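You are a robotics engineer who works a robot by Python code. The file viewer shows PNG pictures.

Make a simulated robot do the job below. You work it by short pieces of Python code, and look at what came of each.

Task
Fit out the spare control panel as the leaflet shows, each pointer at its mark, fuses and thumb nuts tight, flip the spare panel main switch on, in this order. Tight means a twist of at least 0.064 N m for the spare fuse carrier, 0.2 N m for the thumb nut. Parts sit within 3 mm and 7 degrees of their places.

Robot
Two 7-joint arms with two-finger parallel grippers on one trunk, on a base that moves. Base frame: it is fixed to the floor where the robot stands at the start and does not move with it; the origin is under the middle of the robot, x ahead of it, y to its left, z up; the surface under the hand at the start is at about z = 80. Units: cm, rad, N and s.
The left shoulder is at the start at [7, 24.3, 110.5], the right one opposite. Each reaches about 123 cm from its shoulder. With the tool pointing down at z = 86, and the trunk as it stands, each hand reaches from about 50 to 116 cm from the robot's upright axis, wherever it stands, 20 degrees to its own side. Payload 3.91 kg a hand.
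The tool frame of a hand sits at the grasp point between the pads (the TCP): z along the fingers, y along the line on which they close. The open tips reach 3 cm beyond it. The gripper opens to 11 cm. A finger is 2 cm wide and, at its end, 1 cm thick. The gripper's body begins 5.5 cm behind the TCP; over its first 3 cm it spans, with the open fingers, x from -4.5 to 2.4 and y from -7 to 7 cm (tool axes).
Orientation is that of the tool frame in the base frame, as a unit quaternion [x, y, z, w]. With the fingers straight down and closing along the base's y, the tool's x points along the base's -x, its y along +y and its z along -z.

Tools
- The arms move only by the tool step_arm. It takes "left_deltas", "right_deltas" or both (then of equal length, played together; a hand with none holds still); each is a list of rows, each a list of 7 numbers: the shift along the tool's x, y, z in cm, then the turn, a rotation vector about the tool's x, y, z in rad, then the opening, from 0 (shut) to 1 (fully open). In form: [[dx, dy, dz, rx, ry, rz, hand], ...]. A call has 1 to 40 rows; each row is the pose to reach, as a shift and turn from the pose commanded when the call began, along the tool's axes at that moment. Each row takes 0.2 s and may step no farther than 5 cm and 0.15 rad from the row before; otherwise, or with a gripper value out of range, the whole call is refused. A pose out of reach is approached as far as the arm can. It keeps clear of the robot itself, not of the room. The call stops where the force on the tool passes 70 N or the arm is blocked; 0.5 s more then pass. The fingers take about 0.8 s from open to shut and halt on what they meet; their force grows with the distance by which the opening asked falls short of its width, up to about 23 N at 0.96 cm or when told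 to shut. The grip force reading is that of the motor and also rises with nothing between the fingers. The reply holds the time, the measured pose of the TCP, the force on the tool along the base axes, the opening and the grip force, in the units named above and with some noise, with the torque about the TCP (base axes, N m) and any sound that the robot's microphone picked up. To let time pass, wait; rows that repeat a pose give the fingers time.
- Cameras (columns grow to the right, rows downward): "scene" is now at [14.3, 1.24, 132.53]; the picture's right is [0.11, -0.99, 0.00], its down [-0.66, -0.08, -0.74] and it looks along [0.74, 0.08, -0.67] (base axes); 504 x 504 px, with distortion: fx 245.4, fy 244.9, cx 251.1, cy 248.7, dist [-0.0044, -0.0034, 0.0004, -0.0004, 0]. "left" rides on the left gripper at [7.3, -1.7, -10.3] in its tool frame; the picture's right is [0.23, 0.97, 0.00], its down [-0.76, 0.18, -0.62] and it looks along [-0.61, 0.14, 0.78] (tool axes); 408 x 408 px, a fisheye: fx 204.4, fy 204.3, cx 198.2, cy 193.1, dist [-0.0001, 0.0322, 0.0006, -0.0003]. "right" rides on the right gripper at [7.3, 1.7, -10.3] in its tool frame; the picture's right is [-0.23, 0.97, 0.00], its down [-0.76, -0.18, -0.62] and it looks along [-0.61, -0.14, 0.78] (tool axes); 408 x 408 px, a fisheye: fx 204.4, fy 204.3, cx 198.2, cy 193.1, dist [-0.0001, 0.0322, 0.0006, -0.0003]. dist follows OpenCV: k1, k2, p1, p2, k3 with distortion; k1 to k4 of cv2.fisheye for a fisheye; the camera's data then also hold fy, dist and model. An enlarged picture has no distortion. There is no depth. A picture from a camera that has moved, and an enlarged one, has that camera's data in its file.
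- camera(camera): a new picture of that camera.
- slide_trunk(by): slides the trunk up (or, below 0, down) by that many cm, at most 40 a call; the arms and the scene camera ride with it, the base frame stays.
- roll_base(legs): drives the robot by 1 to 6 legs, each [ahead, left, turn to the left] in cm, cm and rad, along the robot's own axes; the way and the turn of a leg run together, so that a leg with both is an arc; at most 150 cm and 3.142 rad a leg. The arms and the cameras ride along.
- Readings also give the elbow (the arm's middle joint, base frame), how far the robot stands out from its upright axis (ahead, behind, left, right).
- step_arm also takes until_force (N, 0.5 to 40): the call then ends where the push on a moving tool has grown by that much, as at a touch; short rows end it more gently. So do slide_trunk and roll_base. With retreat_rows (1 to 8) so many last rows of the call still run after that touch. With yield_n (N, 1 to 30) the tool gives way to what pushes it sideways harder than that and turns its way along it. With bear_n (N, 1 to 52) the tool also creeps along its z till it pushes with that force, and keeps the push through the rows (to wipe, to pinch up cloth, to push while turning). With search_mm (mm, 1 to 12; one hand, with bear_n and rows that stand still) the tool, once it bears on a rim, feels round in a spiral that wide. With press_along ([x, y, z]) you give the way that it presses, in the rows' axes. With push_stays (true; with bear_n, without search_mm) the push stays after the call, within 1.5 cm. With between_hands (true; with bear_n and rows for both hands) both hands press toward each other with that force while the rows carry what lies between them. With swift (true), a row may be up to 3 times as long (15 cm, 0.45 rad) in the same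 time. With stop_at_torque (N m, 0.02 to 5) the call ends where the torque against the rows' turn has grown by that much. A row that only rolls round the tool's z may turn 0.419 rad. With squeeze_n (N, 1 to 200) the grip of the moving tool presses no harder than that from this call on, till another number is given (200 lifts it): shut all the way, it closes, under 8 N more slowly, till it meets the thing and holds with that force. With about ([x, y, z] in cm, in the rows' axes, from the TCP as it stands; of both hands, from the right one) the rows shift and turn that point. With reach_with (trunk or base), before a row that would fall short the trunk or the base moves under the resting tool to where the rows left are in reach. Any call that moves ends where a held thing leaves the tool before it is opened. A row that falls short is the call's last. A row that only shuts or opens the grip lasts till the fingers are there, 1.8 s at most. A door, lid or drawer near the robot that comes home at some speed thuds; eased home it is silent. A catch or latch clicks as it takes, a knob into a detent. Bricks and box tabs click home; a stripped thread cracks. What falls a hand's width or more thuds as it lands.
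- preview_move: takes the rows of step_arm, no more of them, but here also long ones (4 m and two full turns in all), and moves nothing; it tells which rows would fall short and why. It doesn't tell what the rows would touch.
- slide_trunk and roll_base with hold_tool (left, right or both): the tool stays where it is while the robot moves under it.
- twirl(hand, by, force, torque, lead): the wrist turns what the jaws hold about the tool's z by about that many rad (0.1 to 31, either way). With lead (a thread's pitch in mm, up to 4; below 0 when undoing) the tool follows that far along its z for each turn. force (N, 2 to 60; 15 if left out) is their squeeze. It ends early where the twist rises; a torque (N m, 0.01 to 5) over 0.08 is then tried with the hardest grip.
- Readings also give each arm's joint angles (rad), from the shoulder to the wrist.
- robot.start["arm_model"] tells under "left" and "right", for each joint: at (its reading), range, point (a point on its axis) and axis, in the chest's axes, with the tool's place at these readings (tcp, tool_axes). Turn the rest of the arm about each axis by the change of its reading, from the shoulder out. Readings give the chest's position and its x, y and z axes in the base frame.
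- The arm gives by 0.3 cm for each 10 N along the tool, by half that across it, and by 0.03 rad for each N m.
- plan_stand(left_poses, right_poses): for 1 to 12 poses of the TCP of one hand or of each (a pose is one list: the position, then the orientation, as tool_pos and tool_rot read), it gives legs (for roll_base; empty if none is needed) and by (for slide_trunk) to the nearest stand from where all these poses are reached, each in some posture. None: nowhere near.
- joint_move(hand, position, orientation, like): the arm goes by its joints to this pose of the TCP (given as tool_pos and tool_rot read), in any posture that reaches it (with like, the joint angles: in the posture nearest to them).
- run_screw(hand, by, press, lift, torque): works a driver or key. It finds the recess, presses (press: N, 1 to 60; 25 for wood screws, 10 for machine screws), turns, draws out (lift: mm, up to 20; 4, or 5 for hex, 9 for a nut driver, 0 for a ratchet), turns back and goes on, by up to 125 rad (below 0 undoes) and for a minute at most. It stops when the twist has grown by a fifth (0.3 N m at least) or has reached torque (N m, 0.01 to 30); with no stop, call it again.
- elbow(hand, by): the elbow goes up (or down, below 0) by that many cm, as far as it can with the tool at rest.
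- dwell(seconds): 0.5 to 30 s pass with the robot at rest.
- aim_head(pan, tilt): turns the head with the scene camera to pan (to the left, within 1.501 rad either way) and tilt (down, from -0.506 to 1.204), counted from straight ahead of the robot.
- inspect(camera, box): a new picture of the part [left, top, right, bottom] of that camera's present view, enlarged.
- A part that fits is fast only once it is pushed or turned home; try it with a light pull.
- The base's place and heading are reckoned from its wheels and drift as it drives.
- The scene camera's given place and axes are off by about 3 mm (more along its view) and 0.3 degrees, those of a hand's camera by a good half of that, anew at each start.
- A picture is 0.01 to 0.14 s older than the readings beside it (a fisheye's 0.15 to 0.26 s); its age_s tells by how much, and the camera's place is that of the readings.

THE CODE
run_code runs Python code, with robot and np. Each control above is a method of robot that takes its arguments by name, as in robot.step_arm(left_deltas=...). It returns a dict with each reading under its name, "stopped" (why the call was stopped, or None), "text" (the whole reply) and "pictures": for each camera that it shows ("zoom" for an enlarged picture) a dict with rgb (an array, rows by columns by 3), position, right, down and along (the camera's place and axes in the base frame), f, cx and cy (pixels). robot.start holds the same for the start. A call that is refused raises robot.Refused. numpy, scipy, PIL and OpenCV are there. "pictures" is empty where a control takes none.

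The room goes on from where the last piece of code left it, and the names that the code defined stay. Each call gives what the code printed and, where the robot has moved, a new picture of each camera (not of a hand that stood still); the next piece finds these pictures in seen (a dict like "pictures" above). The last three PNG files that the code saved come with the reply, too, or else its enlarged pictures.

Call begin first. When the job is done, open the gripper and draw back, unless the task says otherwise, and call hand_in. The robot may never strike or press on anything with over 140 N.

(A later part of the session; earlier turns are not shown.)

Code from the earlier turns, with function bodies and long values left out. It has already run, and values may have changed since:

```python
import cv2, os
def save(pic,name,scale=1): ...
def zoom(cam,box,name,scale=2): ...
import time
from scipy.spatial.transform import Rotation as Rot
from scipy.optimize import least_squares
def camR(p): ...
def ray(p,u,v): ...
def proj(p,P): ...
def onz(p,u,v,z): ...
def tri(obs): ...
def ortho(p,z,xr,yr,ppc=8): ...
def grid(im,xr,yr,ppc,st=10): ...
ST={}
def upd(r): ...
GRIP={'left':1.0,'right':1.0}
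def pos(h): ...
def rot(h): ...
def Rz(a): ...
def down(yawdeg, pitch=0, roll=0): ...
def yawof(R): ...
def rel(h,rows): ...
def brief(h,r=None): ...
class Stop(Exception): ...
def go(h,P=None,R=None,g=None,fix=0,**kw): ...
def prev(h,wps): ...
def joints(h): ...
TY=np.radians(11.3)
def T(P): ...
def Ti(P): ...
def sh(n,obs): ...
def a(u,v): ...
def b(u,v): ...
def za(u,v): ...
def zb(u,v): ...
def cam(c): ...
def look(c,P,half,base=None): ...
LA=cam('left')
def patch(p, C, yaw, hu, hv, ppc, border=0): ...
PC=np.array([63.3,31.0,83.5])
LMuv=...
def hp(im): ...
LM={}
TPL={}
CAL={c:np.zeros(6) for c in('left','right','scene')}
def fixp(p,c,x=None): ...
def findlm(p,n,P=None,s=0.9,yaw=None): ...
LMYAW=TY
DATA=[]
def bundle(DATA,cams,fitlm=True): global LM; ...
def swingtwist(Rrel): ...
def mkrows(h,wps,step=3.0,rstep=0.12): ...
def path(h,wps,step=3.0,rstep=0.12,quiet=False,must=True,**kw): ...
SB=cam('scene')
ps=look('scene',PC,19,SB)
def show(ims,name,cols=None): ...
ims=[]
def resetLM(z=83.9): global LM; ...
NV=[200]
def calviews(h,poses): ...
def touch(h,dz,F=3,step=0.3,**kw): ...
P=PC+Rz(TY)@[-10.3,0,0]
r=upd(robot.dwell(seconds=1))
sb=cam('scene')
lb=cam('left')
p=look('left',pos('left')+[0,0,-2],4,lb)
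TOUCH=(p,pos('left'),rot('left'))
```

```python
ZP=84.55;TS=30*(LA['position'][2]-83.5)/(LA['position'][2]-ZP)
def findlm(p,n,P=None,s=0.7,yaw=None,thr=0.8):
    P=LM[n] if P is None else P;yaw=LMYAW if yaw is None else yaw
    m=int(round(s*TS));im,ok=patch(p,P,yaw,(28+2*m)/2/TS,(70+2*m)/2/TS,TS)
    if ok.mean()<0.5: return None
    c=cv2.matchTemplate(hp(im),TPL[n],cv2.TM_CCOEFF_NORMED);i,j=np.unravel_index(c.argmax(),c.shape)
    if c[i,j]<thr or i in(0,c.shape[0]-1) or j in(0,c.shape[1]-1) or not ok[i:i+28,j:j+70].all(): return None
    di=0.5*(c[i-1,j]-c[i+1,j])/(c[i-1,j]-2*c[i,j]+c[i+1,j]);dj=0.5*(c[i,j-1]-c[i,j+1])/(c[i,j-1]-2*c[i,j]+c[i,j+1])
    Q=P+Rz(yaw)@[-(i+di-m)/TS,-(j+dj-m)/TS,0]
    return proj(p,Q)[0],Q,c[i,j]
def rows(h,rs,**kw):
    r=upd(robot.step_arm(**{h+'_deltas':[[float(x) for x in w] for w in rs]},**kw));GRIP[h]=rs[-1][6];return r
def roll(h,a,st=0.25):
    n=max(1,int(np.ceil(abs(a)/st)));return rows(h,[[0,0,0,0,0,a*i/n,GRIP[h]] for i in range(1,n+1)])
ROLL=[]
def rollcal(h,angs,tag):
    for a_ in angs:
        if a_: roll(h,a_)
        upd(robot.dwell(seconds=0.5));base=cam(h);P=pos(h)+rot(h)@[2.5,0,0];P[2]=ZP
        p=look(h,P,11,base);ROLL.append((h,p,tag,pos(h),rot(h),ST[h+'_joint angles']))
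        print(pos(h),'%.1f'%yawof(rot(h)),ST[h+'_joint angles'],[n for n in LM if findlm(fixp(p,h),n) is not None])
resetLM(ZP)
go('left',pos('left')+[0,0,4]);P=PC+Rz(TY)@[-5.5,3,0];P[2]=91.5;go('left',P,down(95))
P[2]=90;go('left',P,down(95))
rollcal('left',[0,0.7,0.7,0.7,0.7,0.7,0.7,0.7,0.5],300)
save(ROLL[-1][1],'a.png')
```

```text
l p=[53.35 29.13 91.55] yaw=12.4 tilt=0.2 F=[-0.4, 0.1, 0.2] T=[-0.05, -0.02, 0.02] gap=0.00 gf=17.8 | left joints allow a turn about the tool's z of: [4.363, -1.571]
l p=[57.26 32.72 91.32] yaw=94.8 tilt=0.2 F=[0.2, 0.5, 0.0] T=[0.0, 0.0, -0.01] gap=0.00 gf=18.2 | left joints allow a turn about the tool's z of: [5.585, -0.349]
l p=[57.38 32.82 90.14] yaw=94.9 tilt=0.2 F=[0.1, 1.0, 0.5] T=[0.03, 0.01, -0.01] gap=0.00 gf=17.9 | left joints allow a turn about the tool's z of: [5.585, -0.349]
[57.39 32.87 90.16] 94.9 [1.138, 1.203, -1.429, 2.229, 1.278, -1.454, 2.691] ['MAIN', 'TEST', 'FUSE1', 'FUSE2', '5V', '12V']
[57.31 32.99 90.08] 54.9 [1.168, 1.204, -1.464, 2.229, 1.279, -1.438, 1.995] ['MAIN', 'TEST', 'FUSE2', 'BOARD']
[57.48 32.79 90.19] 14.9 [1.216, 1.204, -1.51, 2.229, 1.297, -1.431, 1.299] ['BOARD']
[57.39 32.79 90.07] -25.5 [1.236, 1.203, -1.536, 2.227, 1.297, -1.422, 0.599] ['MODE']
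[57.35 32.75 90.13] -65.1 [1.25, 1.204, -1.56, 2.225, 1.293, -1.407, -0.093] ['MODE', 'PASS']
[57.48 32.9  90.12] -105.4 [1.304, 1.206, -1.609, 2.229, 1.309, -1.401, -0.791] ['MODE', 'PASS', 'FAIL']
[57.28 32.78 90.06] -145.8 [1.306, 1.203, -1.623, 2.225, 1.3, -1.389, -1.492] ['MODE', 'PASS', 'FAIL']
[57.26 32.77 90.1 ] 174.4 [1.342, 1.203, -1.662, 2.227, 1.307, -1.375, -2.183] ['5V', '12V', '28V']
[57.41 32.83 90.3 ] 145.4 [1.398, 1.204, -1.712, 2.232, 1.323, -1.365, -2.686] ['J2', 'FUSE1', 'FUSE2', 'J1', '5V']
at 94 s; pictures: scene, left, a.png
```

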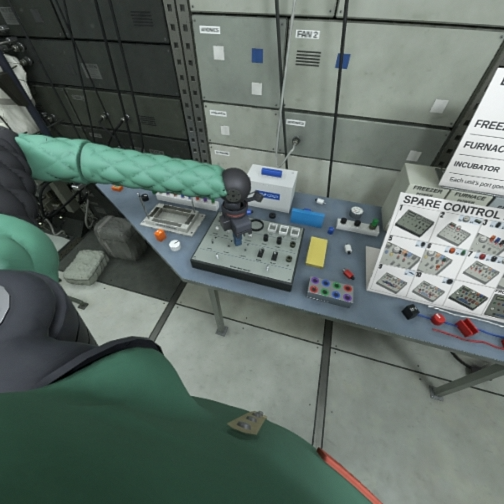

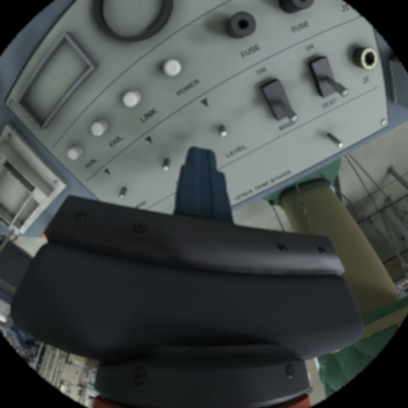

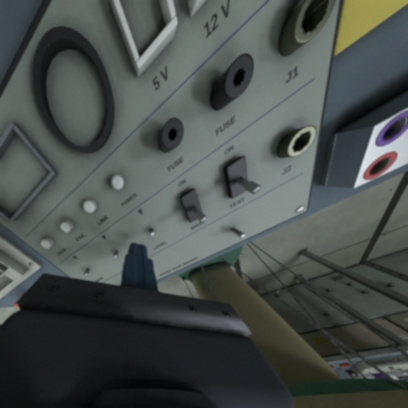

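```python
from scipy.sparse import lil_matrix
def movep(p,dt,dr,about):
    q=dict(p);R=Rot.from_rotvec(dr).as_matrix();q['position']=about+R@(np.array(p['position'])-about)+dt
    for k_ in('right','down','along'): q[k_]=R@np.array(p[k_])
    q.pop('raw',None);return q
def bundle2(DS,cams,fitlm=True,st=0.05,sr=0.0015,verbose=True):
    global LM
    V=[]
    for k_,d in enumerate(DS):
        c,p=d[0],d[1];q=fixp(p,c);ob=[(n,findlm(q,n)) for n in LM];ob=[(n,f[0]) for n,f in ob if f is not None]
        if ob: V.append((c,p,d[2] if d[2]<300 else 1000+k_,[o[0] for o in ob],np.array([o[1] for o in ob]),(d[3]-19*d[4][:,2]) if len(d)>3 else np.array(p['position'])))
    names=list(LM);tags=sorted(set(v[2] for v in V));nc=6*len(cams);nl=2*len(names) if fitlm else 0
    def unpack(x):
        cal={c:(x[6*cams.index(c):6*cams.index(c)+6] if c in cams else CAL[c]) for c in CAL}
        lm={n:(np.r_[x[nc+2*i:nc+2*i+2],ZP] if fitlm else LM[n]) for i,n in enumerate(names)}
        return cal,lm,x[nc+nl:].reshape(-1,6)
    def res(x):
        cal,lm,pv=unpack(x);out=[]
        for c,p,t,ns,uv,ab in V:
            e=pv[tags.index(t)];q=movep(fixp(p,c,cal[c]),e[:3],e[3:],ab);P=np.array([lm[n] for n in ns])
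            out.append(((proj(q,P)-uv)/q['f']*((P-q['position'])@q['along'])[:,None]).ravel()/0.012)
        return np.r_[np.concatenate(out),np.concatenate([cal[c]/np.r_[[.2]*3,[.004]*3] for c in cams]),(pv/np.r_[[st]*3,[sr]*3]).ravel()]
    x0=np.r_[np.concatenate([CAL[c] for c in cams]),(np.ravel([LM[n][:2] for n in names]) if fitlm else []),np.zeros(6*len(tags))]
    s=least_squares(res,x0,loss='soft_l1',f_scale=2,max_nfev=25,x_scale='jac');cal,lm,pv=unpack(s.x)
    no=sum(2*len(v[3]) for v in V);print('n',no//2,'rms',np.sqrt((res(s.x)[:no]**2).mean())*0.012)
    cov=np.linalg.inv(s.jac.T@s.jac)
    for i,c in enumerate(cams): print(c,cal[c][:3],np.degrees(cal[c][3:]),'sd',np.sqrt(np.diag(cov))[6*i:6*i+3]);CAL[c]=cal[c].copy()
    LM={n:lm[n].copy() for n in names}
    if verbose:
        for t,e in zip(tags,pv): print(t,e[:3],np.degrees(e[3:]))
t0=time.time();bundle2(DATA+ROLL+[('left',TOUCH[0],301,TOUCH[1],TOUCH[2])],['left','scene']);print(time.time()-t0)
def draw(p,segs,scale=2,col=(255,255,0),im=None):
    if im is None: im=cv2.resize(p['rgb'],None,fx=scale,fy=scale,interpolation=cv2.INTER_CUBIC)
    for s in segs:
        uv=(proj(p,np.array(s))+.5)*scale-.5
        if np.isfinite(uv).all() and np.abs(uv).max()<1e5: cv2.polylines(im,[np.round(uv*16).astype(np.int32)],False,col,1,cv2.LINE_AA,4)
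    return im
q=fixp(TOUCH[0],'left');tp,tR=TOUCH[1:]
segs=[[tp+tR@np.array(a_) for a_ in s] for s in([(1,0,-3),(1,0,3)],[(1,-1,3),(1,1,3)],[(1,-1,3),(1,-1,0)],[(1,1,3),(1,1,0)],[(1,-1,0),(1,1,0)])]
save(draw(q,segs,2.5),'a.png')
```

```text
n 289 rms 0.0027711336445593814
left [-0.046  0.134 -0.314] [ 0.133 -0.057  0.116] sd [0.019 0.019 0.034]
scene [ 0.042 -0.265 -0.154] [-0.006  0.245 -0.004] sd [0.107 0.083 0.119]
0 [ 0.021 -0.014  0.033] [-0.051 -0.039  0.081]
1 [-0.076  0.042  0.007] [-0.012  0.099  0.088]
2 [0.08  0.01  0.038] [ 0.002 -0.062  0.044]
3 [-0.035 -0.031  0.037] [ 0.019  0.003 -0.085]
4 [ 0.047  0.003 -0.112] [ 0.022 -0.092  0.024]
5 [0.005 0.022 0.003] [ 0.009 -0.032 -0.011]
6 [-0.061  0.024 -0.044] [ 0.017  0.016 -0.07 ]
7 [-0.062  0.035  0.034] [ 0.04   0.04  -0.058]
8 [-0.027 -0.042  0.006] [-0.103  0.043  0.006]
100 [ 0.005 -0.     0.016] [-0.021 -0.01  -0.02 ]
201 [-0.022  0.092  0.098] [ 0.059 -0.002  0.042]
202 [ 0.017 -0.042  0.025] [-0.047 -0.044 -0.032]
203 [-0.012  0.068 -0.131] [-0.004  0.014  0.003]
204 [-0.027 -0.052 -0.017] [-0.053  0.075 -0.04 ]
205 [-0.005 -0.011 -0.036] [-0.013  0.081  0.151]
206 [-0.017  0.036 -0.039] [0.05  0.02  0.027]
207 [-0.077 -0.056 -0.003] [-0.065  0.082  0.025]
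208 [ 0.014 -0.017 -0.015] [-0.002 -0.023 -0.003]
1036 [-0.015 -0.007 -0.012] [-0.012  0.012 -0.02 ]
1037 [0.012 0.012 0.021] [ 0.001 -0.004  0.043]
1038 [ 0.034 -0.045  0.008] [-0.058 -0.039  0.024]
1039 [0.041 0.116 0.044] [ 0.151 -0.041 -0.033]
1040 [ 0.005 -0.032  0.003] [-0.042  0.003 -0.105]
1041 [ 0.097  0.048 -0.027] [ 0.042 -0.108 -0.023]
1042 [0.03  0.014 0.014] [ 0.026 -0.036 -0.008]
1043 [-0.07  -0.012 -0.026] [ 0.009  0.108 -0.034]
1044 [ 0.018 -0.033 -0.012] [-0.012 -0.01  -0.023]
1045 [ 0.098 -0.09   0.05 ] [-0.085 -0.081  0.014]
26.79586100578308
at 94 s; pictures: a.png
```

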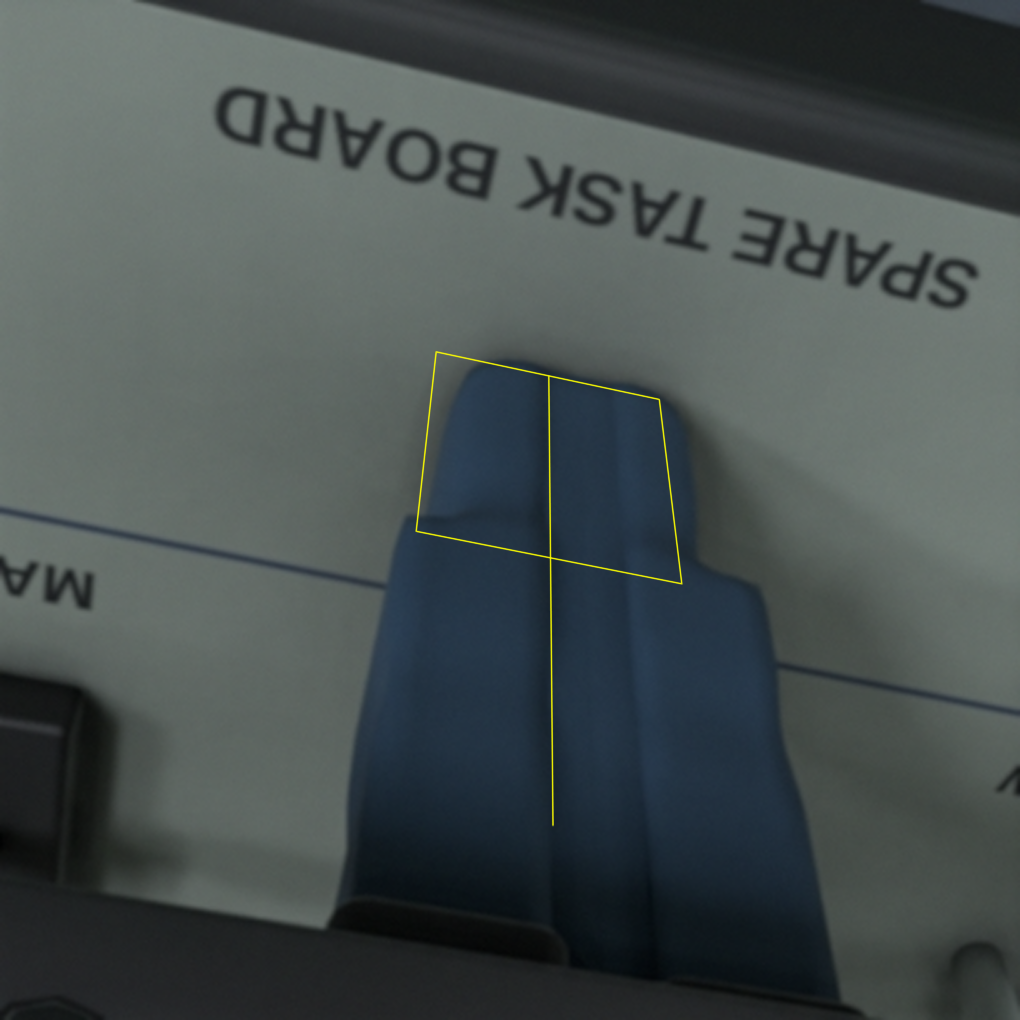

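```python
go('left',pos('left')+[0,0,5],quiet=True);go('left',None,down(-60),quiet=True);go('left',None,down(12))
def grip(h,g,**kw):
    r=rows(h,[[0,0,0,0,0,0,g]],**kw);return r
def fsegs(h,gap=None):
    gap=ST[h+'_finger_gap'] if gap is None else gap;tp,tR=pos(h),rot(h);out=[[(1,0,-3),(1,0,3)]]
    for s in(-1,1):
        y=s*gap/2;out+=[[(1,y,-3),(1,y,3),(-1,y,3),(-1,y,-3)],[(1,y,3),(1,y+s,3),(1,y+s,0)]]
    return [[tp+tR@np.array(a_) for a_ in s] for s in out]
def hz(h,half=3.5,off=(0,0,2.5)):
    return fixp(look(h,pos(h)+rot(h)@np.array(off,float),half,fixp(cam(h),h)),h)
ims=[]
for g,sq in((0.3,200),(0.1,200),(0,4),(0,200)):
    grip('left',g,squeeze_n=sq);upd(robot.dwell(seconds=0.7));brief('left');q=hz('left',3.2,(0,0,1.5));ims.append(draw(q,fsegs('left'),1.5))
show(ims,'a.png',2)
```

```text
l p=[57.22 32.98 95.18] yaw=11.8 tilt=0.3 F=[-0.1, -0.2, -0.3] T=[-0.01, 0.03, 0.02] gap=0.00 gf=17.8 | left joints allow a turn about the tool's z of: [4.189, -1.745]
l p=[57.21 32.97 95.21] yaw=11.6 tilt=0.1 F=[-0.1, 0.2, 0.0] T=[0.03, -0.01, 0.01] gap=3.30 gf=0.1
l p=[57.11 32.96 95.23] yaw=11.6 tilt=0.5 F=[0.5, 0.0, -0.8] T=[-0.01, -0.02, 0.06] gap=1.12 gf=0.0
l p=[57.21 33.04 95.2 ] yaw=11.7 tilt=0.3 F=[0.1, 0.5, 0.5] T=[0.04, 0.01, 0.0] gap=0.00 gf=4.5
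l p=[57.21 33.04 95.2 ] yaw=11.7 tilt=0.3 F=[-0.7, 0.3, 0.4] T=[0.02, 0.0, 0.03] gap=0.00 gf=4.2
at 108 s; pictures: scene, left, a.png
```

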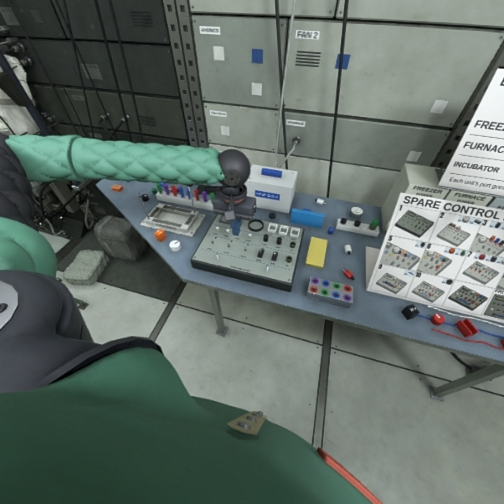

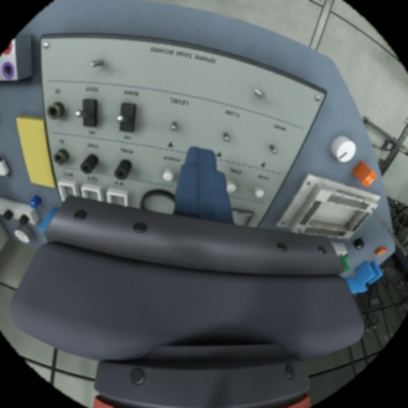

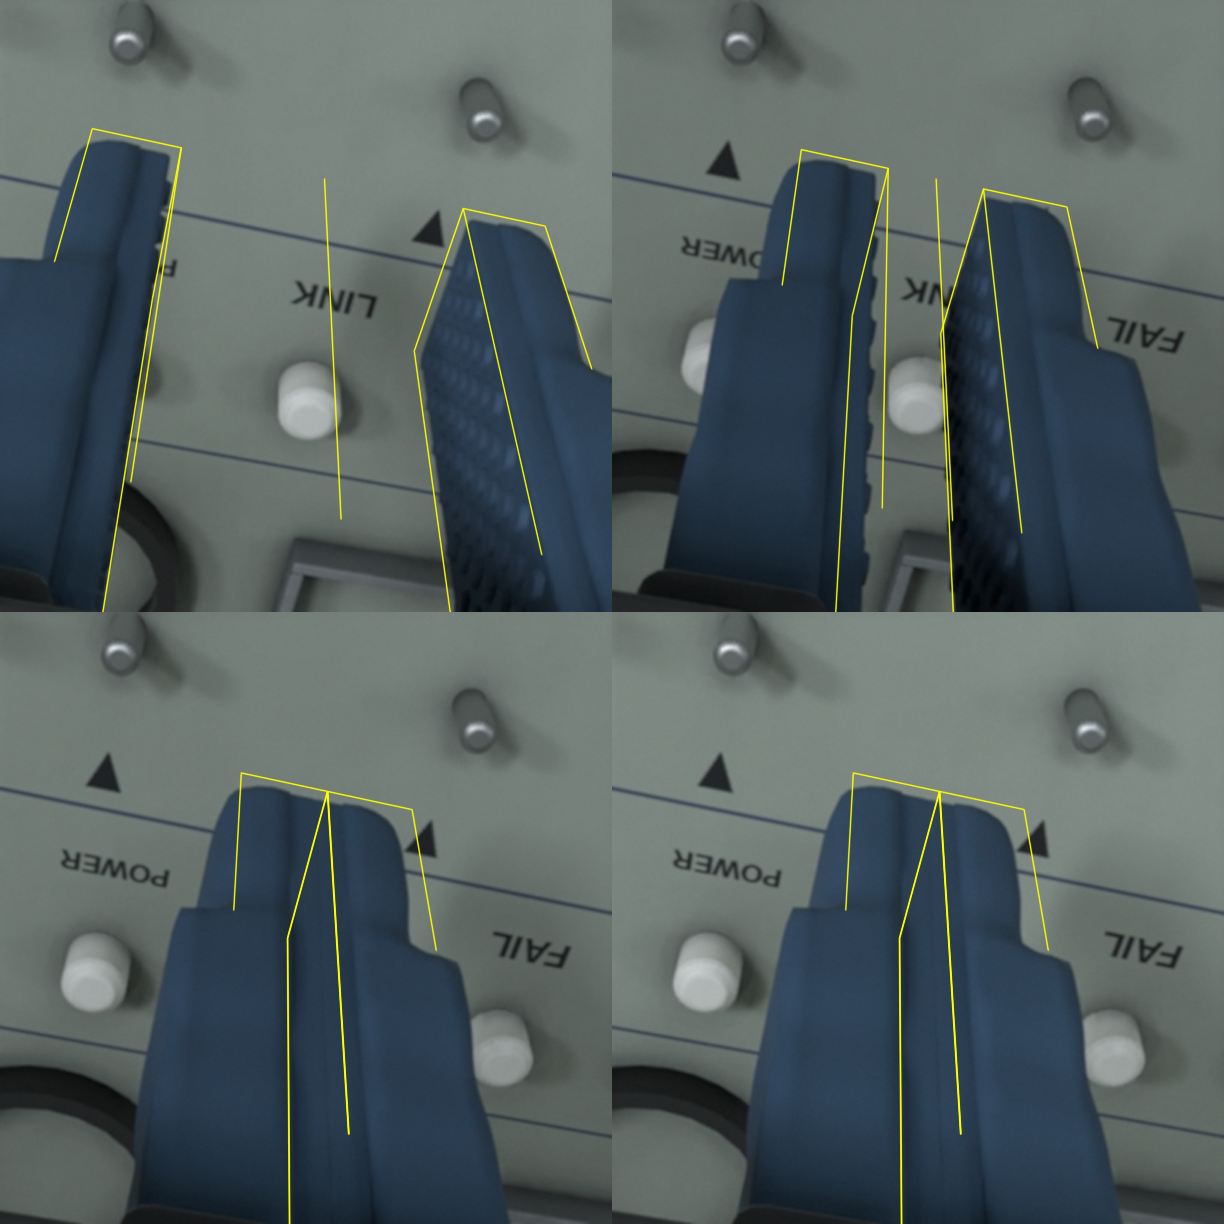

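```python
go('left',pos('left')+[0,0,15],None,0.5,quiet=True);go('left',[50,70,115],down(11))
go('right',[58,-10,118],down(0),0.5,quiet=True)
P=PC+Rz(TY)@[-4,0,0];P[2]=104;go('right',P,down(11));joints('right')
RD=[]
def calviews2(h,poses,out):
    for (du,dv,z,yw,pt,rl) in poses:
        P=PC+Rz(TY)@[du,dv,0];P[2]=z
        go(h,P,down(yw,pt,rl),step=3,rstep=0.13,quiet=True);upd(robot.dwell(seconds=0.5));base=cam(h);NV[0]+=1;tot=0
        for sg in(-1,1):
            C=pos(h)+rot(h)@[2,4*sg,0];C[2]=ZP
            p=look(h,C,(z+10-ZP)*0.32,base);out.append((h,p,NV[0],pos(h),rot(h),ST[h+'_joint angles']))
            tot+=sum(findlm(fixp(p,h),n) is not None for n in LM)
        print(NV[0],yw,pt,rl,'found',tot,ST[h+'_joint angles'])
calviews2('right',[(-2,0,104,11,0,0),(-2,-2,94,11,0,0),(-4,0,94,60,0,0),(-4,2,93,90,0,0),(-1,0,96,11,15,0),(-4,-2,94,-40,0,0),(-4,-4,93,-85,0,0),(-7,0,94,-135,0,0),(-7,0,93,-175,0,0),(-7,0,104,-175,0,0),(-5,-5,102,-90,0,0)],RD)
bundle2(RD,['right'],fitlm=False)
go('right',None,down(11))
save(np.zeros((8,8,3),np.uint8),'a.png')
```

```text
l p=[ 49.61  70.06 114.95] yaw=11.0 tilt=0.5 F=[0.2, 0.9, -0.5] T=[0.02, 0.0, 0.01] gap=5.53 gf=0.1 | left joints allow a turn about the tool's z of: [3.316, -2.443]
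r p=[ 59.44  30.06 104.08] yaw=11.3 tilt=0.2 F=[0.0, -0.1, -0.6] T=[0.0, 0.0, -0.02] gap=5.45 gf=0.1 | right joints allow a turn about the tool's z of: [4.712, -1.222]
right [1.63, 0.0, -1.632, 1.695, -1.524, 1.496, -1.649] elbow [60.93, -20.81, 126.56] chest [0.75, 0.63, 123.85] base [0.19, 0.34, 0.004]
209 11 0 0 found 25 [1.63, -0.014, -1.634, 1.642, -1.524, 1.503, -1.677]
210 11 0 0 found 11 [1.534, 0.021, -1.726, 1.663, -1.634, 1.408, -1.681]
211 60 0 0 found 11 [1.546, -0.016, -1.737, 1.676, -1.62, 1.41, -2.494]
212 90 0 0 found 7 [1.569, -0.058, -1.772, 1.644, -1.602, 1.365, -2.997]
213 11 15 0 found 16 [1.595, -0.016, -1.756, 1.71, -1.834, 1.368, -1.571]
214 -40 0 0 found 8 [1.485, 0.03, -1.669, 1.703, -1.679, 1.477, -0.763]
215 -85 0 0 found 8 [1.452, 0.063, -1.655, 1.724, -1.71, 1.497, 0.017]
216 -135 0 0 found 6 [1.422, 0.002, -1.616, 1.738, -1.737, 1.552, 0.955]
217 -175 0 0 found 10 [1.374, 0.009, -1.59, 1.733, -1.77, 1.576, 1.642]
218 -175 0 0 found 24 [1.477, 0.0, -1.48, 1.758, -1.649, 1.672, 1.667]
219 -90 0 0 found 18 [1.496, 0.094, -1.532, 1.791, -1.648, 1.614, 0.117]
n 144 rms 0.0028973697515152115
right [ 0.123 -0.218 -0.179] [-0.159  0.029  0.016] sd [0.024 0.025 0.021]
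209 [ 0.041 -0.031 -0.122] [-0.041 -0.053 -0.008]
210 [ 0.013 -0.039  0.017] [-0.085 -0.023  0.056]
211 [ 0.063 -0.093 -0.051] [-0.061 -0.043  0.039]
212 [ 0.053 -0.09   0.04 ] [-0.104 -0.065  0.005]
213 [ 0.019 -0.109  0.044] [-0.023 -0.031 -0.035]
214 [ 0.204 -0.013 -0.056] [-0.004 -0.167 -0.058]
215 [ 0.118 -0.023  0.022] [-0.009 -0.069  0.018]
216 [ 0.078 -0.069  0.069] [-0.08  -0.1   -0.009]
217 [ 0.074  0.008 -0.036] [-0.008 -0.073 -0.031]
218 [ 0.138 -0.042  0.139] [-0.021 -0.076  0.003]
219 [ 0.043 -0.095 -0.05 ] [-0.111 -0.008  0.008]
r p=[ 59.51  24.84 101.97] yaw=11.3 tilt=0.5 F=[-0.3, 0.5, 0.0] T=[0.02, -0.01, -0.01] gap=5.45 gf=0.0 | right joints allow a turn about the tool's z of: [4.712, -1.222]
at 149 s; pictures: scene, right, left, a.png
```

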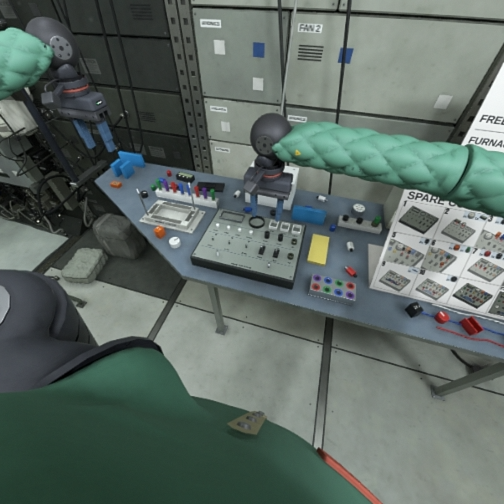

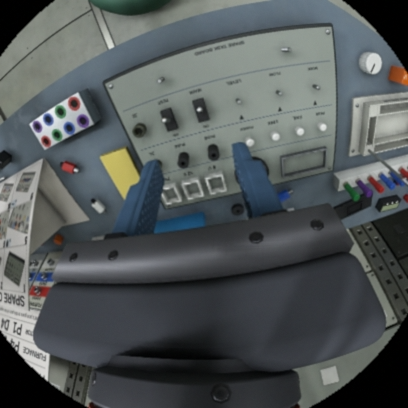

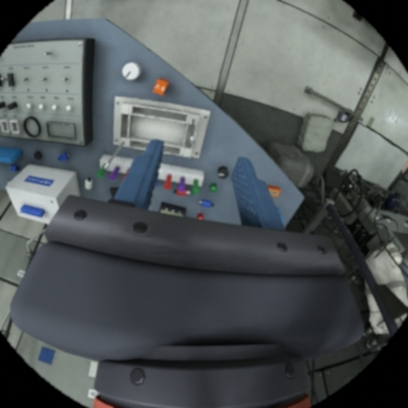

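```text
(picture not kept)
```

```python
def reg(qs,st=0.12,sr=0.002,s=0.7,quiet=True):
    # register pictures taken at one arm pose on the panel's labels; returns moved pictures and the shift at the panel
    ob=[]
    for q in qs:
        o=[(n,findlm(q,n,s=s)) for n in LM];o=[(n,f[0]) for n,f in o if f is not None]
        ob.append((np.array([LM[n] for n,_ in o]).reshape(-1,3),np.array([f for _,f in o]).reshape(-1,2)))
    n=sum(len(o[0]) for o in ob);ab=np.array(qs[0]['position'])+[0,0,8]
    if n==0: return qs,None,0
    def res(e):
        out=[e[:3]/st,e[3:]/sr]
        for q,(P,uv) in zip(qs,ob):
            if len(P): m=movep(q,e[:3],e[3:],ab);out.append(((proj(m,P)-uv)/m['f']*((P-m['position'])@m['along'])[:,None]).ravel()/0.008)
        return np.concatenate(out)
    e=least_squares(res,np.zeros(6),loss='soft_l1',f_scale=2,x_scale=np.r_[[.1]*3,[.002]*3]).x
    R=Rot.from_rotvec(e[3:]).as_matrix();Tm=np.eye(4);Tm[:3,:3]=R;Tm[:3,3]=ab-R@ab+e[:3]
    if not quiet: print('reg n',n,e[:3],np.degrees(e[3:]),'rms',np.sqrt((res(e)[6:]**2).mean())*0.008)
    out=[movep(q,e[:3],e[3:],ab) for q in qs]
    for o in out:
        if 'tool' in o: o['tool']=(R@o['tool'][0]+Tm[:3,3],R@o['tool'][1],o['tool'][2])
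    return out,Tm,n
def shot(c,P,half,base=None):
    q=fixp(look(c,P,half,base or fixp(cam(c),c)),c)
    if c!='scene': q['tool']=(pos(c),rot(c),ST[c+'_finger_gap'])
    return q
def handmask(q,grow=0.12):
    N=q['rgb'].shape[0];m=np.zeros((N,N),np.uint8)
    if 'tool' not in q: return m
    tp,tR,gap=q['tool'];bx=[(-2.4,2.4,-7,7,-8,-5.3)]
    for s in(-1,1): bx+=[(-1-grow,1+grow,s*(gap/2-grow*.5),s*(gap/2+1.2+grow),0,3+grow),(-1-grow,1+grow,s*(gap/2-grow*.5),s*(gap/2+1.8+grow),-5.5,0.1)]
    for b_ in bx:
        P=np.array([[x,y,z] for x in b_[:2] for y in b_[2:4] for z in b_[4:]])@tR.T+tp
        if (((P-q['position'])@q['along'])<0.5).any(): continue
        cv2.fillConvexPoly(m,cv2.convexHull(np.clip(proj(q,P),-5000,5000).astype(np.int32)),1)
    return m
def circ(c,r,a0=0,a1=2*np.pi,n=48): 
    t=np.linspace(a0,a1,n);return np.c_[c[0]+r*np.cos(t),c[1]+r*np.sin(t),np.full(n,c[2])]
def seg(a_,b_,n=12,trim=0.1): return np.array(a_,float)+np.linspace(trim,1-trim,n)[:,None]*(np.array(b_,float)-np.array(a_,float))
def cylcurves(c,r,h,o,parts='tbs'):
    d=np.array(o[:2])-c[:2];a_=np.arctan2(d[1],d[0]);L=np.linalg.norm(d);out=[]
    if 't' in parts: out.append(circ(c,r))
    if L>r*1.3:
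        w=np.arccos(r/L)
        if 'b' in parts: out.append(circ([c[0],c[1],c[2]-h],r,a_-w,a_+w,24))
        if 'f' in parts: out.append(circ(c,r,a_+w,a_+2*np.pi-w,24))
        if 's' in parts:
            for s in(-1,1):
                e=np.array([np.cos(a_+s*w),np.sin(a_+s*w),0])*r;out.append(seg(c+e,c+e-[0,0,h],10))
    return out
def rectpts(c,yaw,lu,lv): return [np.array(c,float)+Rz(yaw)@[a_*lu/2,b_*lv/2,0] for a_,b_ in((1,1),(-1,1),(-1,-1),(1,-1))]
def boxcurves(c,yaw,lu,lv,h,o,parts='tbs'):
    K=rectpts(c,yaw,lu,lv);out=[];dz=np.array([0,0,h]);vis=[]
    for i in range(4):
        a_,b_=K[i],K[(i+1)%4];m=(a_+b_)/2;nn=(m-c)/np.linalg.norm(m-c);vis.append(np.dot(np.array(o)-m,nn)>0.05*np.linalg.norm(np.array(o)-m))
        if 't' in parts: out.append(seg(a_,b_))
        if 'b' in parts and vis[-1]: out.append(seg(a_-dz,b_-dz))
    if 's' in parts:
        for i in range(4):
            if vis[i]!=vis[i-1]: out.append(seg(K[i],K[i]-dz))
    return out
def gradim(q):
    if 'G' not in q:
        f=cv2.GaussianBlur(np.sqrt(q['rgb'].astype(np.float32)+4),(0,0),1.0);q['G']=(cv2.Sobel(f,-1,1,0)/8,cv2.Sobel(f,-1,0,1)/8);q['M']=handmask(q)
    return q['G']
def fit(views,fn,x0,sig,rng=(0.3,0.15,0.08,0.06),gmin=0.04):
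    x0=np.array(x0,float);sig=np.array(sig,float);fr=sig>0;x=x0.copy()
    for R_ in rng:
        O=[]
        for q in views:
            gx,gy=gradim(q);N=gx.shape[0];cs=fn(x,q['position']);P=np.concatenate(cs)
            uv=[proj(q,c) for c in cs];tg=np.concatenate([np.gradient(u,axis=0) for u in uv]);uv=np.concatenate(uv)
            nr=np.c_[-tg[:,1],tg[:,0]];nr/=np.linalg.norm(nr,axis=1)[:,None]+1e-9
            ppc=q['f']/np.mean((P-q['position'])@q['along']);w=max(2.0,R_*ppc);ts=np.arange(-w-.5,w+.51,0.25)
            X=(uv[:,0:1]+nr[:,0:1]*ts).astype(np.float32);Y=(uv[:,1:2]+nr[:,1:2]*ts).astype(np.float32)
            g=np.linalg.norm(cv2.remap(gx,X,Y,cv2.INTER_LINEAR)*nr[:,0,None,None]+cv2.remap(gy,X,Y,cv2.INTER_LINEAR)*nr[:,1,None,None],axis=2)
            pk=np.zeros_like(g);pk[:,1:-1]=(g[:,1:-1]>=g[:,2:])&(g[:,1:-1]>g[:,:-2])
            sc=g*pk*np.exp(-0.7*(ts/w)**2);j=sc.argmax(1);gb=g[np.arange(len(j)),j];tg_=uv+nr*ts[j][:,None]
            ok=(sc.max(1)>gmin)&(tg_>2).all(1)&(tg_<N-3).all(1)
            ii=np.clip(tg_.round().astype(int),0,N-1);ok&=q['M'][ii[:,1],ii[:,0]]==0
            O.append((q,tg_,nr,ok,ppc,np.clip(gb/0.25,0.25,1),[len(c) for c in cs]))
        def res(z):
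            y=x.copy();y[fr]=z;out=[]
            for q,tg_,nr,ok,ppc,w_,ln in O:
                cs=fn(y,q['position'])
                if [len(c) for c in cs]!=ln: cs=fn(x,q['position'])
                out.append((((proj(q,np.concatenate(cs))-tg_)*nr).sum(1)/ppc*w_)[ok]/0.015)
            return np.r_[np.concatenate(out),(z-x0[fr])/sig[fr]]
        s=least_squares(res,x[fr],loss='cauchy',f_scale=max(1,R_/0.05),x_scale=sig[fr],max_nfev=30);x[fr]=s.x
    e=res(x[fr])[:-fr.sum()]*0.015
    return x,'n=%d/%d med=%.3f'%(len(e),sum(len(o[3]) for o in O),np.median(np.abs(e)) if len(e) else -1)
def crop(q,fn,x,size=340,extra=()):
    cs=fn(x,q['position']);uv=proj(q,np.concatenate(cs));c=(uv.min(0)+uv.max(0))/2;w=(uv.max(0)-uv.min(0)).max()*1.5+6;s=size/w
    m=dict(q);m['f']=q['f']*s;m['fy']=q.get('fy',q['f'])*s;m['cx']=(q['cx']-c[0])*s+size/2;m['cy']=(q['cy']-c[1])*s+size/2
    im=cv2.warpAffine(q['rgb'],np.array([[s,0,size/2-c[0]*s],[0,s,size/2-c[1]*s]]),(size,size),flags=cv2.INTER_CUBIC)
    im=(255*(im/255.)**0.7).astype(np.uint8)
    for cc in list(cs)+list(extra):
        for u in proj(m,cc):
            if np.abs(u).max()<1e4: cv2.circle(im,(int(u[0]*16),int(u[1]*16)),12,(255,255,0),-1,cv2.LINE_AA,4)
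    return im
# panel frame from the label rows
a_=LM['MODE']-LM['TEST'];b_=LM['PASS']-LM['FUSE2'];print(np.degrees(np.arctan2(-a_[0],a_[1])),np.degrees(np.arctan2(-b_[0],b_[1])))
PV=[]
for (du,dv,z,yw) in((6,-7,97,11),(6,7,97,11),(0,7,97,-169),(0,-7,97,-169),(-9,-7,97,-169),(-9,7,97,-169)):
    P=PC+Rz(TY)@[du,dv,0];P[2]=z;go('right',P,down(yw),1.0,quiet=True);upd(robot.dwell(seconds=0.5));base=fixp(cam('right'),'right')
    cu=(5.5 if du>=0 else -6)
    qs=[shot('right',PC+Rz(TY)@[cu,dv+e,1],6,base) for e in(-4,4)]
    PV+=reg(qs,quiet=False)[0]
show([q['rgb'] for q in PV],'a.png',4)
```

```text
11.632193700207802 11.875310005526794
reg n 5 [ 0.06  -0.157  0.185] [-0.078 -0.053 -0.098] rms 0.0014282666656155953
reg n 2 [ 0.075 -0.117 -0.08 ] [-0.043 -0.033  0.039] rms 0.0011747152996455007
reg n 3 [ 0.06  -0.037 -0.012] [-0.009 -0.029  0.028] rms 0.0008895105168158498
reg n 6 [-0.018 -0.142  0.01 ] [-0.064  0.006  0.023] rms 0.0011554629969122501
reg n 10 [ 0.005 -0.095 -0.005] [0.032 0.047 0.037] rms 0.0025142213426161005
reg n 8 [ 0.062 -0.069  0.024] [-0.028  0.006  0.007] rms 0.0020520645112351433
at 166 s; pictures: scene, right, a.png
```

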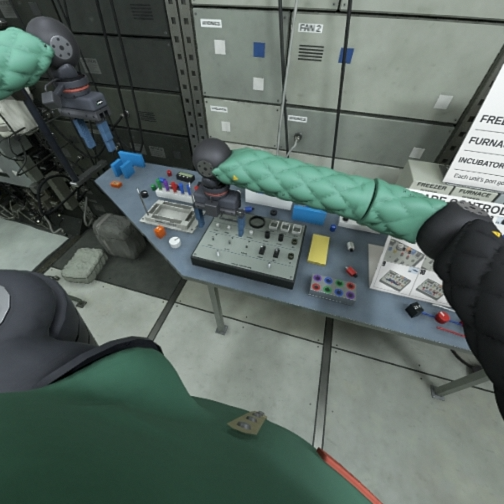

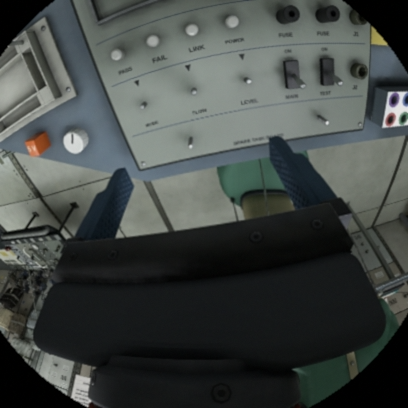

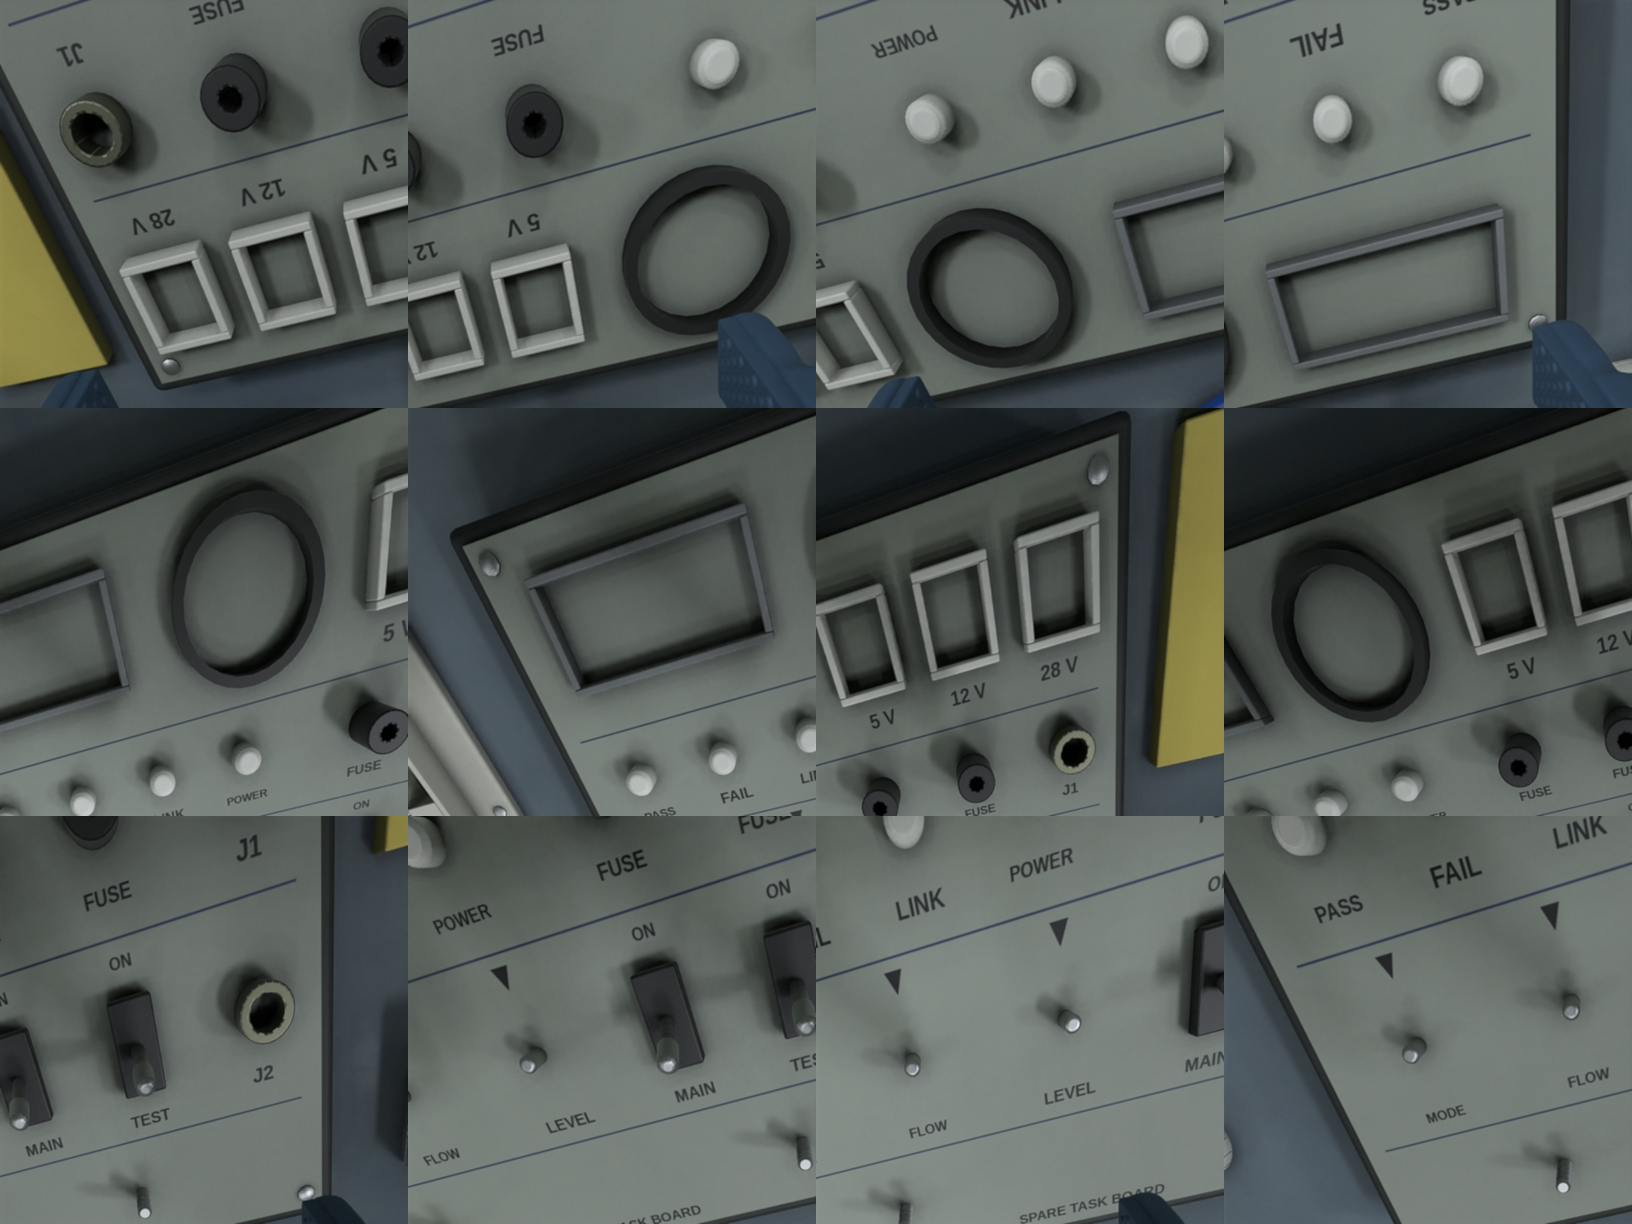

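```python
def findlm(p,n,P=None,s=0.7,yaw=None,thr=0.75):
    P=LM[n] if P is None else P;yaw=LMYAW if yaw is None else yaw
    uv=proj(p,P)[0];N=p['rgb'].shape[0]
    if (uv<0).any() or (uv>N).any(): return None
    m=int(round(s*TS));im,ok=patch(p,P,yaw,(28+2*m)/2/TS,(70+2*m)/2/TS,TS)
    if ok.mean()<0.4: return None
    if not ok.all(): im[~ok]=np.median(im[ok],axis=0)
    if p['f']/np.linalg.norm(P-p['position'])>22: im=cv2.GaussianBlur(im,(0,0),1.0)
    c=cv2.matchTemplate(hp(im),TPL[n],cv2.TM_CCOEFF_NORMED);i,j=np.unravel_index(c.argmax(),c.shape)
    if c[i,j]<thr or i in(0,c.shape[0]-1) or j in(0,c.shape[1]-1) or not ok[i+4:i+24,j+6:j+64].all(): return None
    di=0.5*(c[i-1,j]-c[i+1,j])/(c[i-1,j]-2*c[i,j]+c[i+1,j]);dj=0.5*(c[i,j-1]-c[i,j+1])/(c[i,j-1]-2*c[i,j]+c[i,j+1])
    Q=P+Rz(yaw)@[-(i+di-m)/TS,-(j+dj-m)/TS,0]
    return proj(p,Q)[0],Q,c[i,j]
PV2=[]
for i in range(0,12,2): PV2+=reg(PV[i:i+2],quiet=False)[0]
for ds in (DATA[:18],RD):
    for i in range(0,len(ds),2):
        qs=[fixp(d[1],d[0]) for d in ds[i:i+2]]
        for q,d in zip(qs,ds[i:i+2]): q['tool']=(d[3],d[4],11 if d[0]=='left' else 5.5)
        o,_,n=reg(qs)
        if n>=5: PV2+=o
print(len(PV2))
def mosP(u,v):
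    P=PC+Rz(TY)@[u,v,0];o=np.array(LA['position']);Q=o+(P-o)*(ZP-o[2])/(83.5-o[2]);return Q+MOFF
MOFF=np.zeros(3);MOFF=np.mean([LM[n]-mosP(*LMuv[n]) for n in LM],axis=0);print(MOFF)
def best(views,P,k=5,marg=30):
    L=[]
    for q in views:
        uv=proj(q,P)[0];N=q['rgb'].shape[0]
        if (uv>marg).all() and (uv<N-marg).all():
            gradim(q)
            if q['M'][int(uv[1]),int(uv[0])]==0: L.append((q['f']/np.linalg.norm(P-q['position']),len(L),q))
    return [l[2] for l in sorted(L,reverse=True)[:k]]
PY=np.radians(11.9)
FE={};ims=[]
def post(parts): return lambda x,o: cylcurves(np.array([x[0],x[1],ZP+x[3]]),x[2],x[3],o,parts)
for n,u,v,r_,h_,parts in(('fuse1',1.75,-4.75,.82,2.3,'tbs'),('fuse2',1.75,-9.5,.82,2.3,'tbs'),('J1',1.85,-14.25,1,1.2,'tbs'),('J2',-4.75,-14.3,1,1.2,'tbs'),('stud1',-10.85,8.3,.25,2.1,'fbs'),('stud2',-10.7,-8.4,.25,2.1,'fbs')):
    P=mosP(u,v);vs=best(PV2,P+[0,0,h_/2],8);fn=post(parts)
    x,s=fit(vs,fn,[P[0],P[1],r_,h_],[.2,.2,.1,.3],rng=(0.2,0.12,0.08,0.05));FE[n]=x;print(n,x,s);ims+=[crop(q,fn,x,220) for q in vs[:6]]+[np.zeros((220,220,3),np.uint8)]*(6-len(vs[:6]))
show(ims,'a.png',6)
```

```text
reg n 5 [-0.002  0.001  0.   ] [-0.    -0.005 -0.003] rms 0.0012772109634613068
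reg n 2 [ 0.    -0.001 -0.006] [-0.    0.    0.01] rms 0.00020300976865588092
reg n 3 [ 0.    -0.001 -0.001] [0.003 0.    0.003] rms 0.0006985079446227782
reg n 6 [-0.    -0.001  0.002] [ 0.002 -0.003  0.005] rms 0.0006844720759096267
reg n 10 [ 0.008 -0.015 -0.006] [ 0.026  0.017 -0.002] rms 0.002030683031373751
reg n 8 [ 0.01  -0.003  0.001] [ 0.006  0.018 -0.001] rms 0.0017533562055402462
52
[-0.089  0.069  0.   ]
fuse1 [65.543 26.71   0.835  2.209] n=724/736 med=0.010
fuse2 [66.5   22.209  0.831  2.206] n=696/736 med=0.011
J1 [67.462 17.706  0.943  1.164] n=694/736 med=0.020
J2 [61.203 16.378  0.94   1.204] n=647/736 med=0.022
stud1 [51.122 36.718  0.249  2.166] n=521/544 med=0.019
stud2 [54.465 20.782  0.304  1.692] n=505/544 med=0.025
at 166 s; pictures: a.png
```

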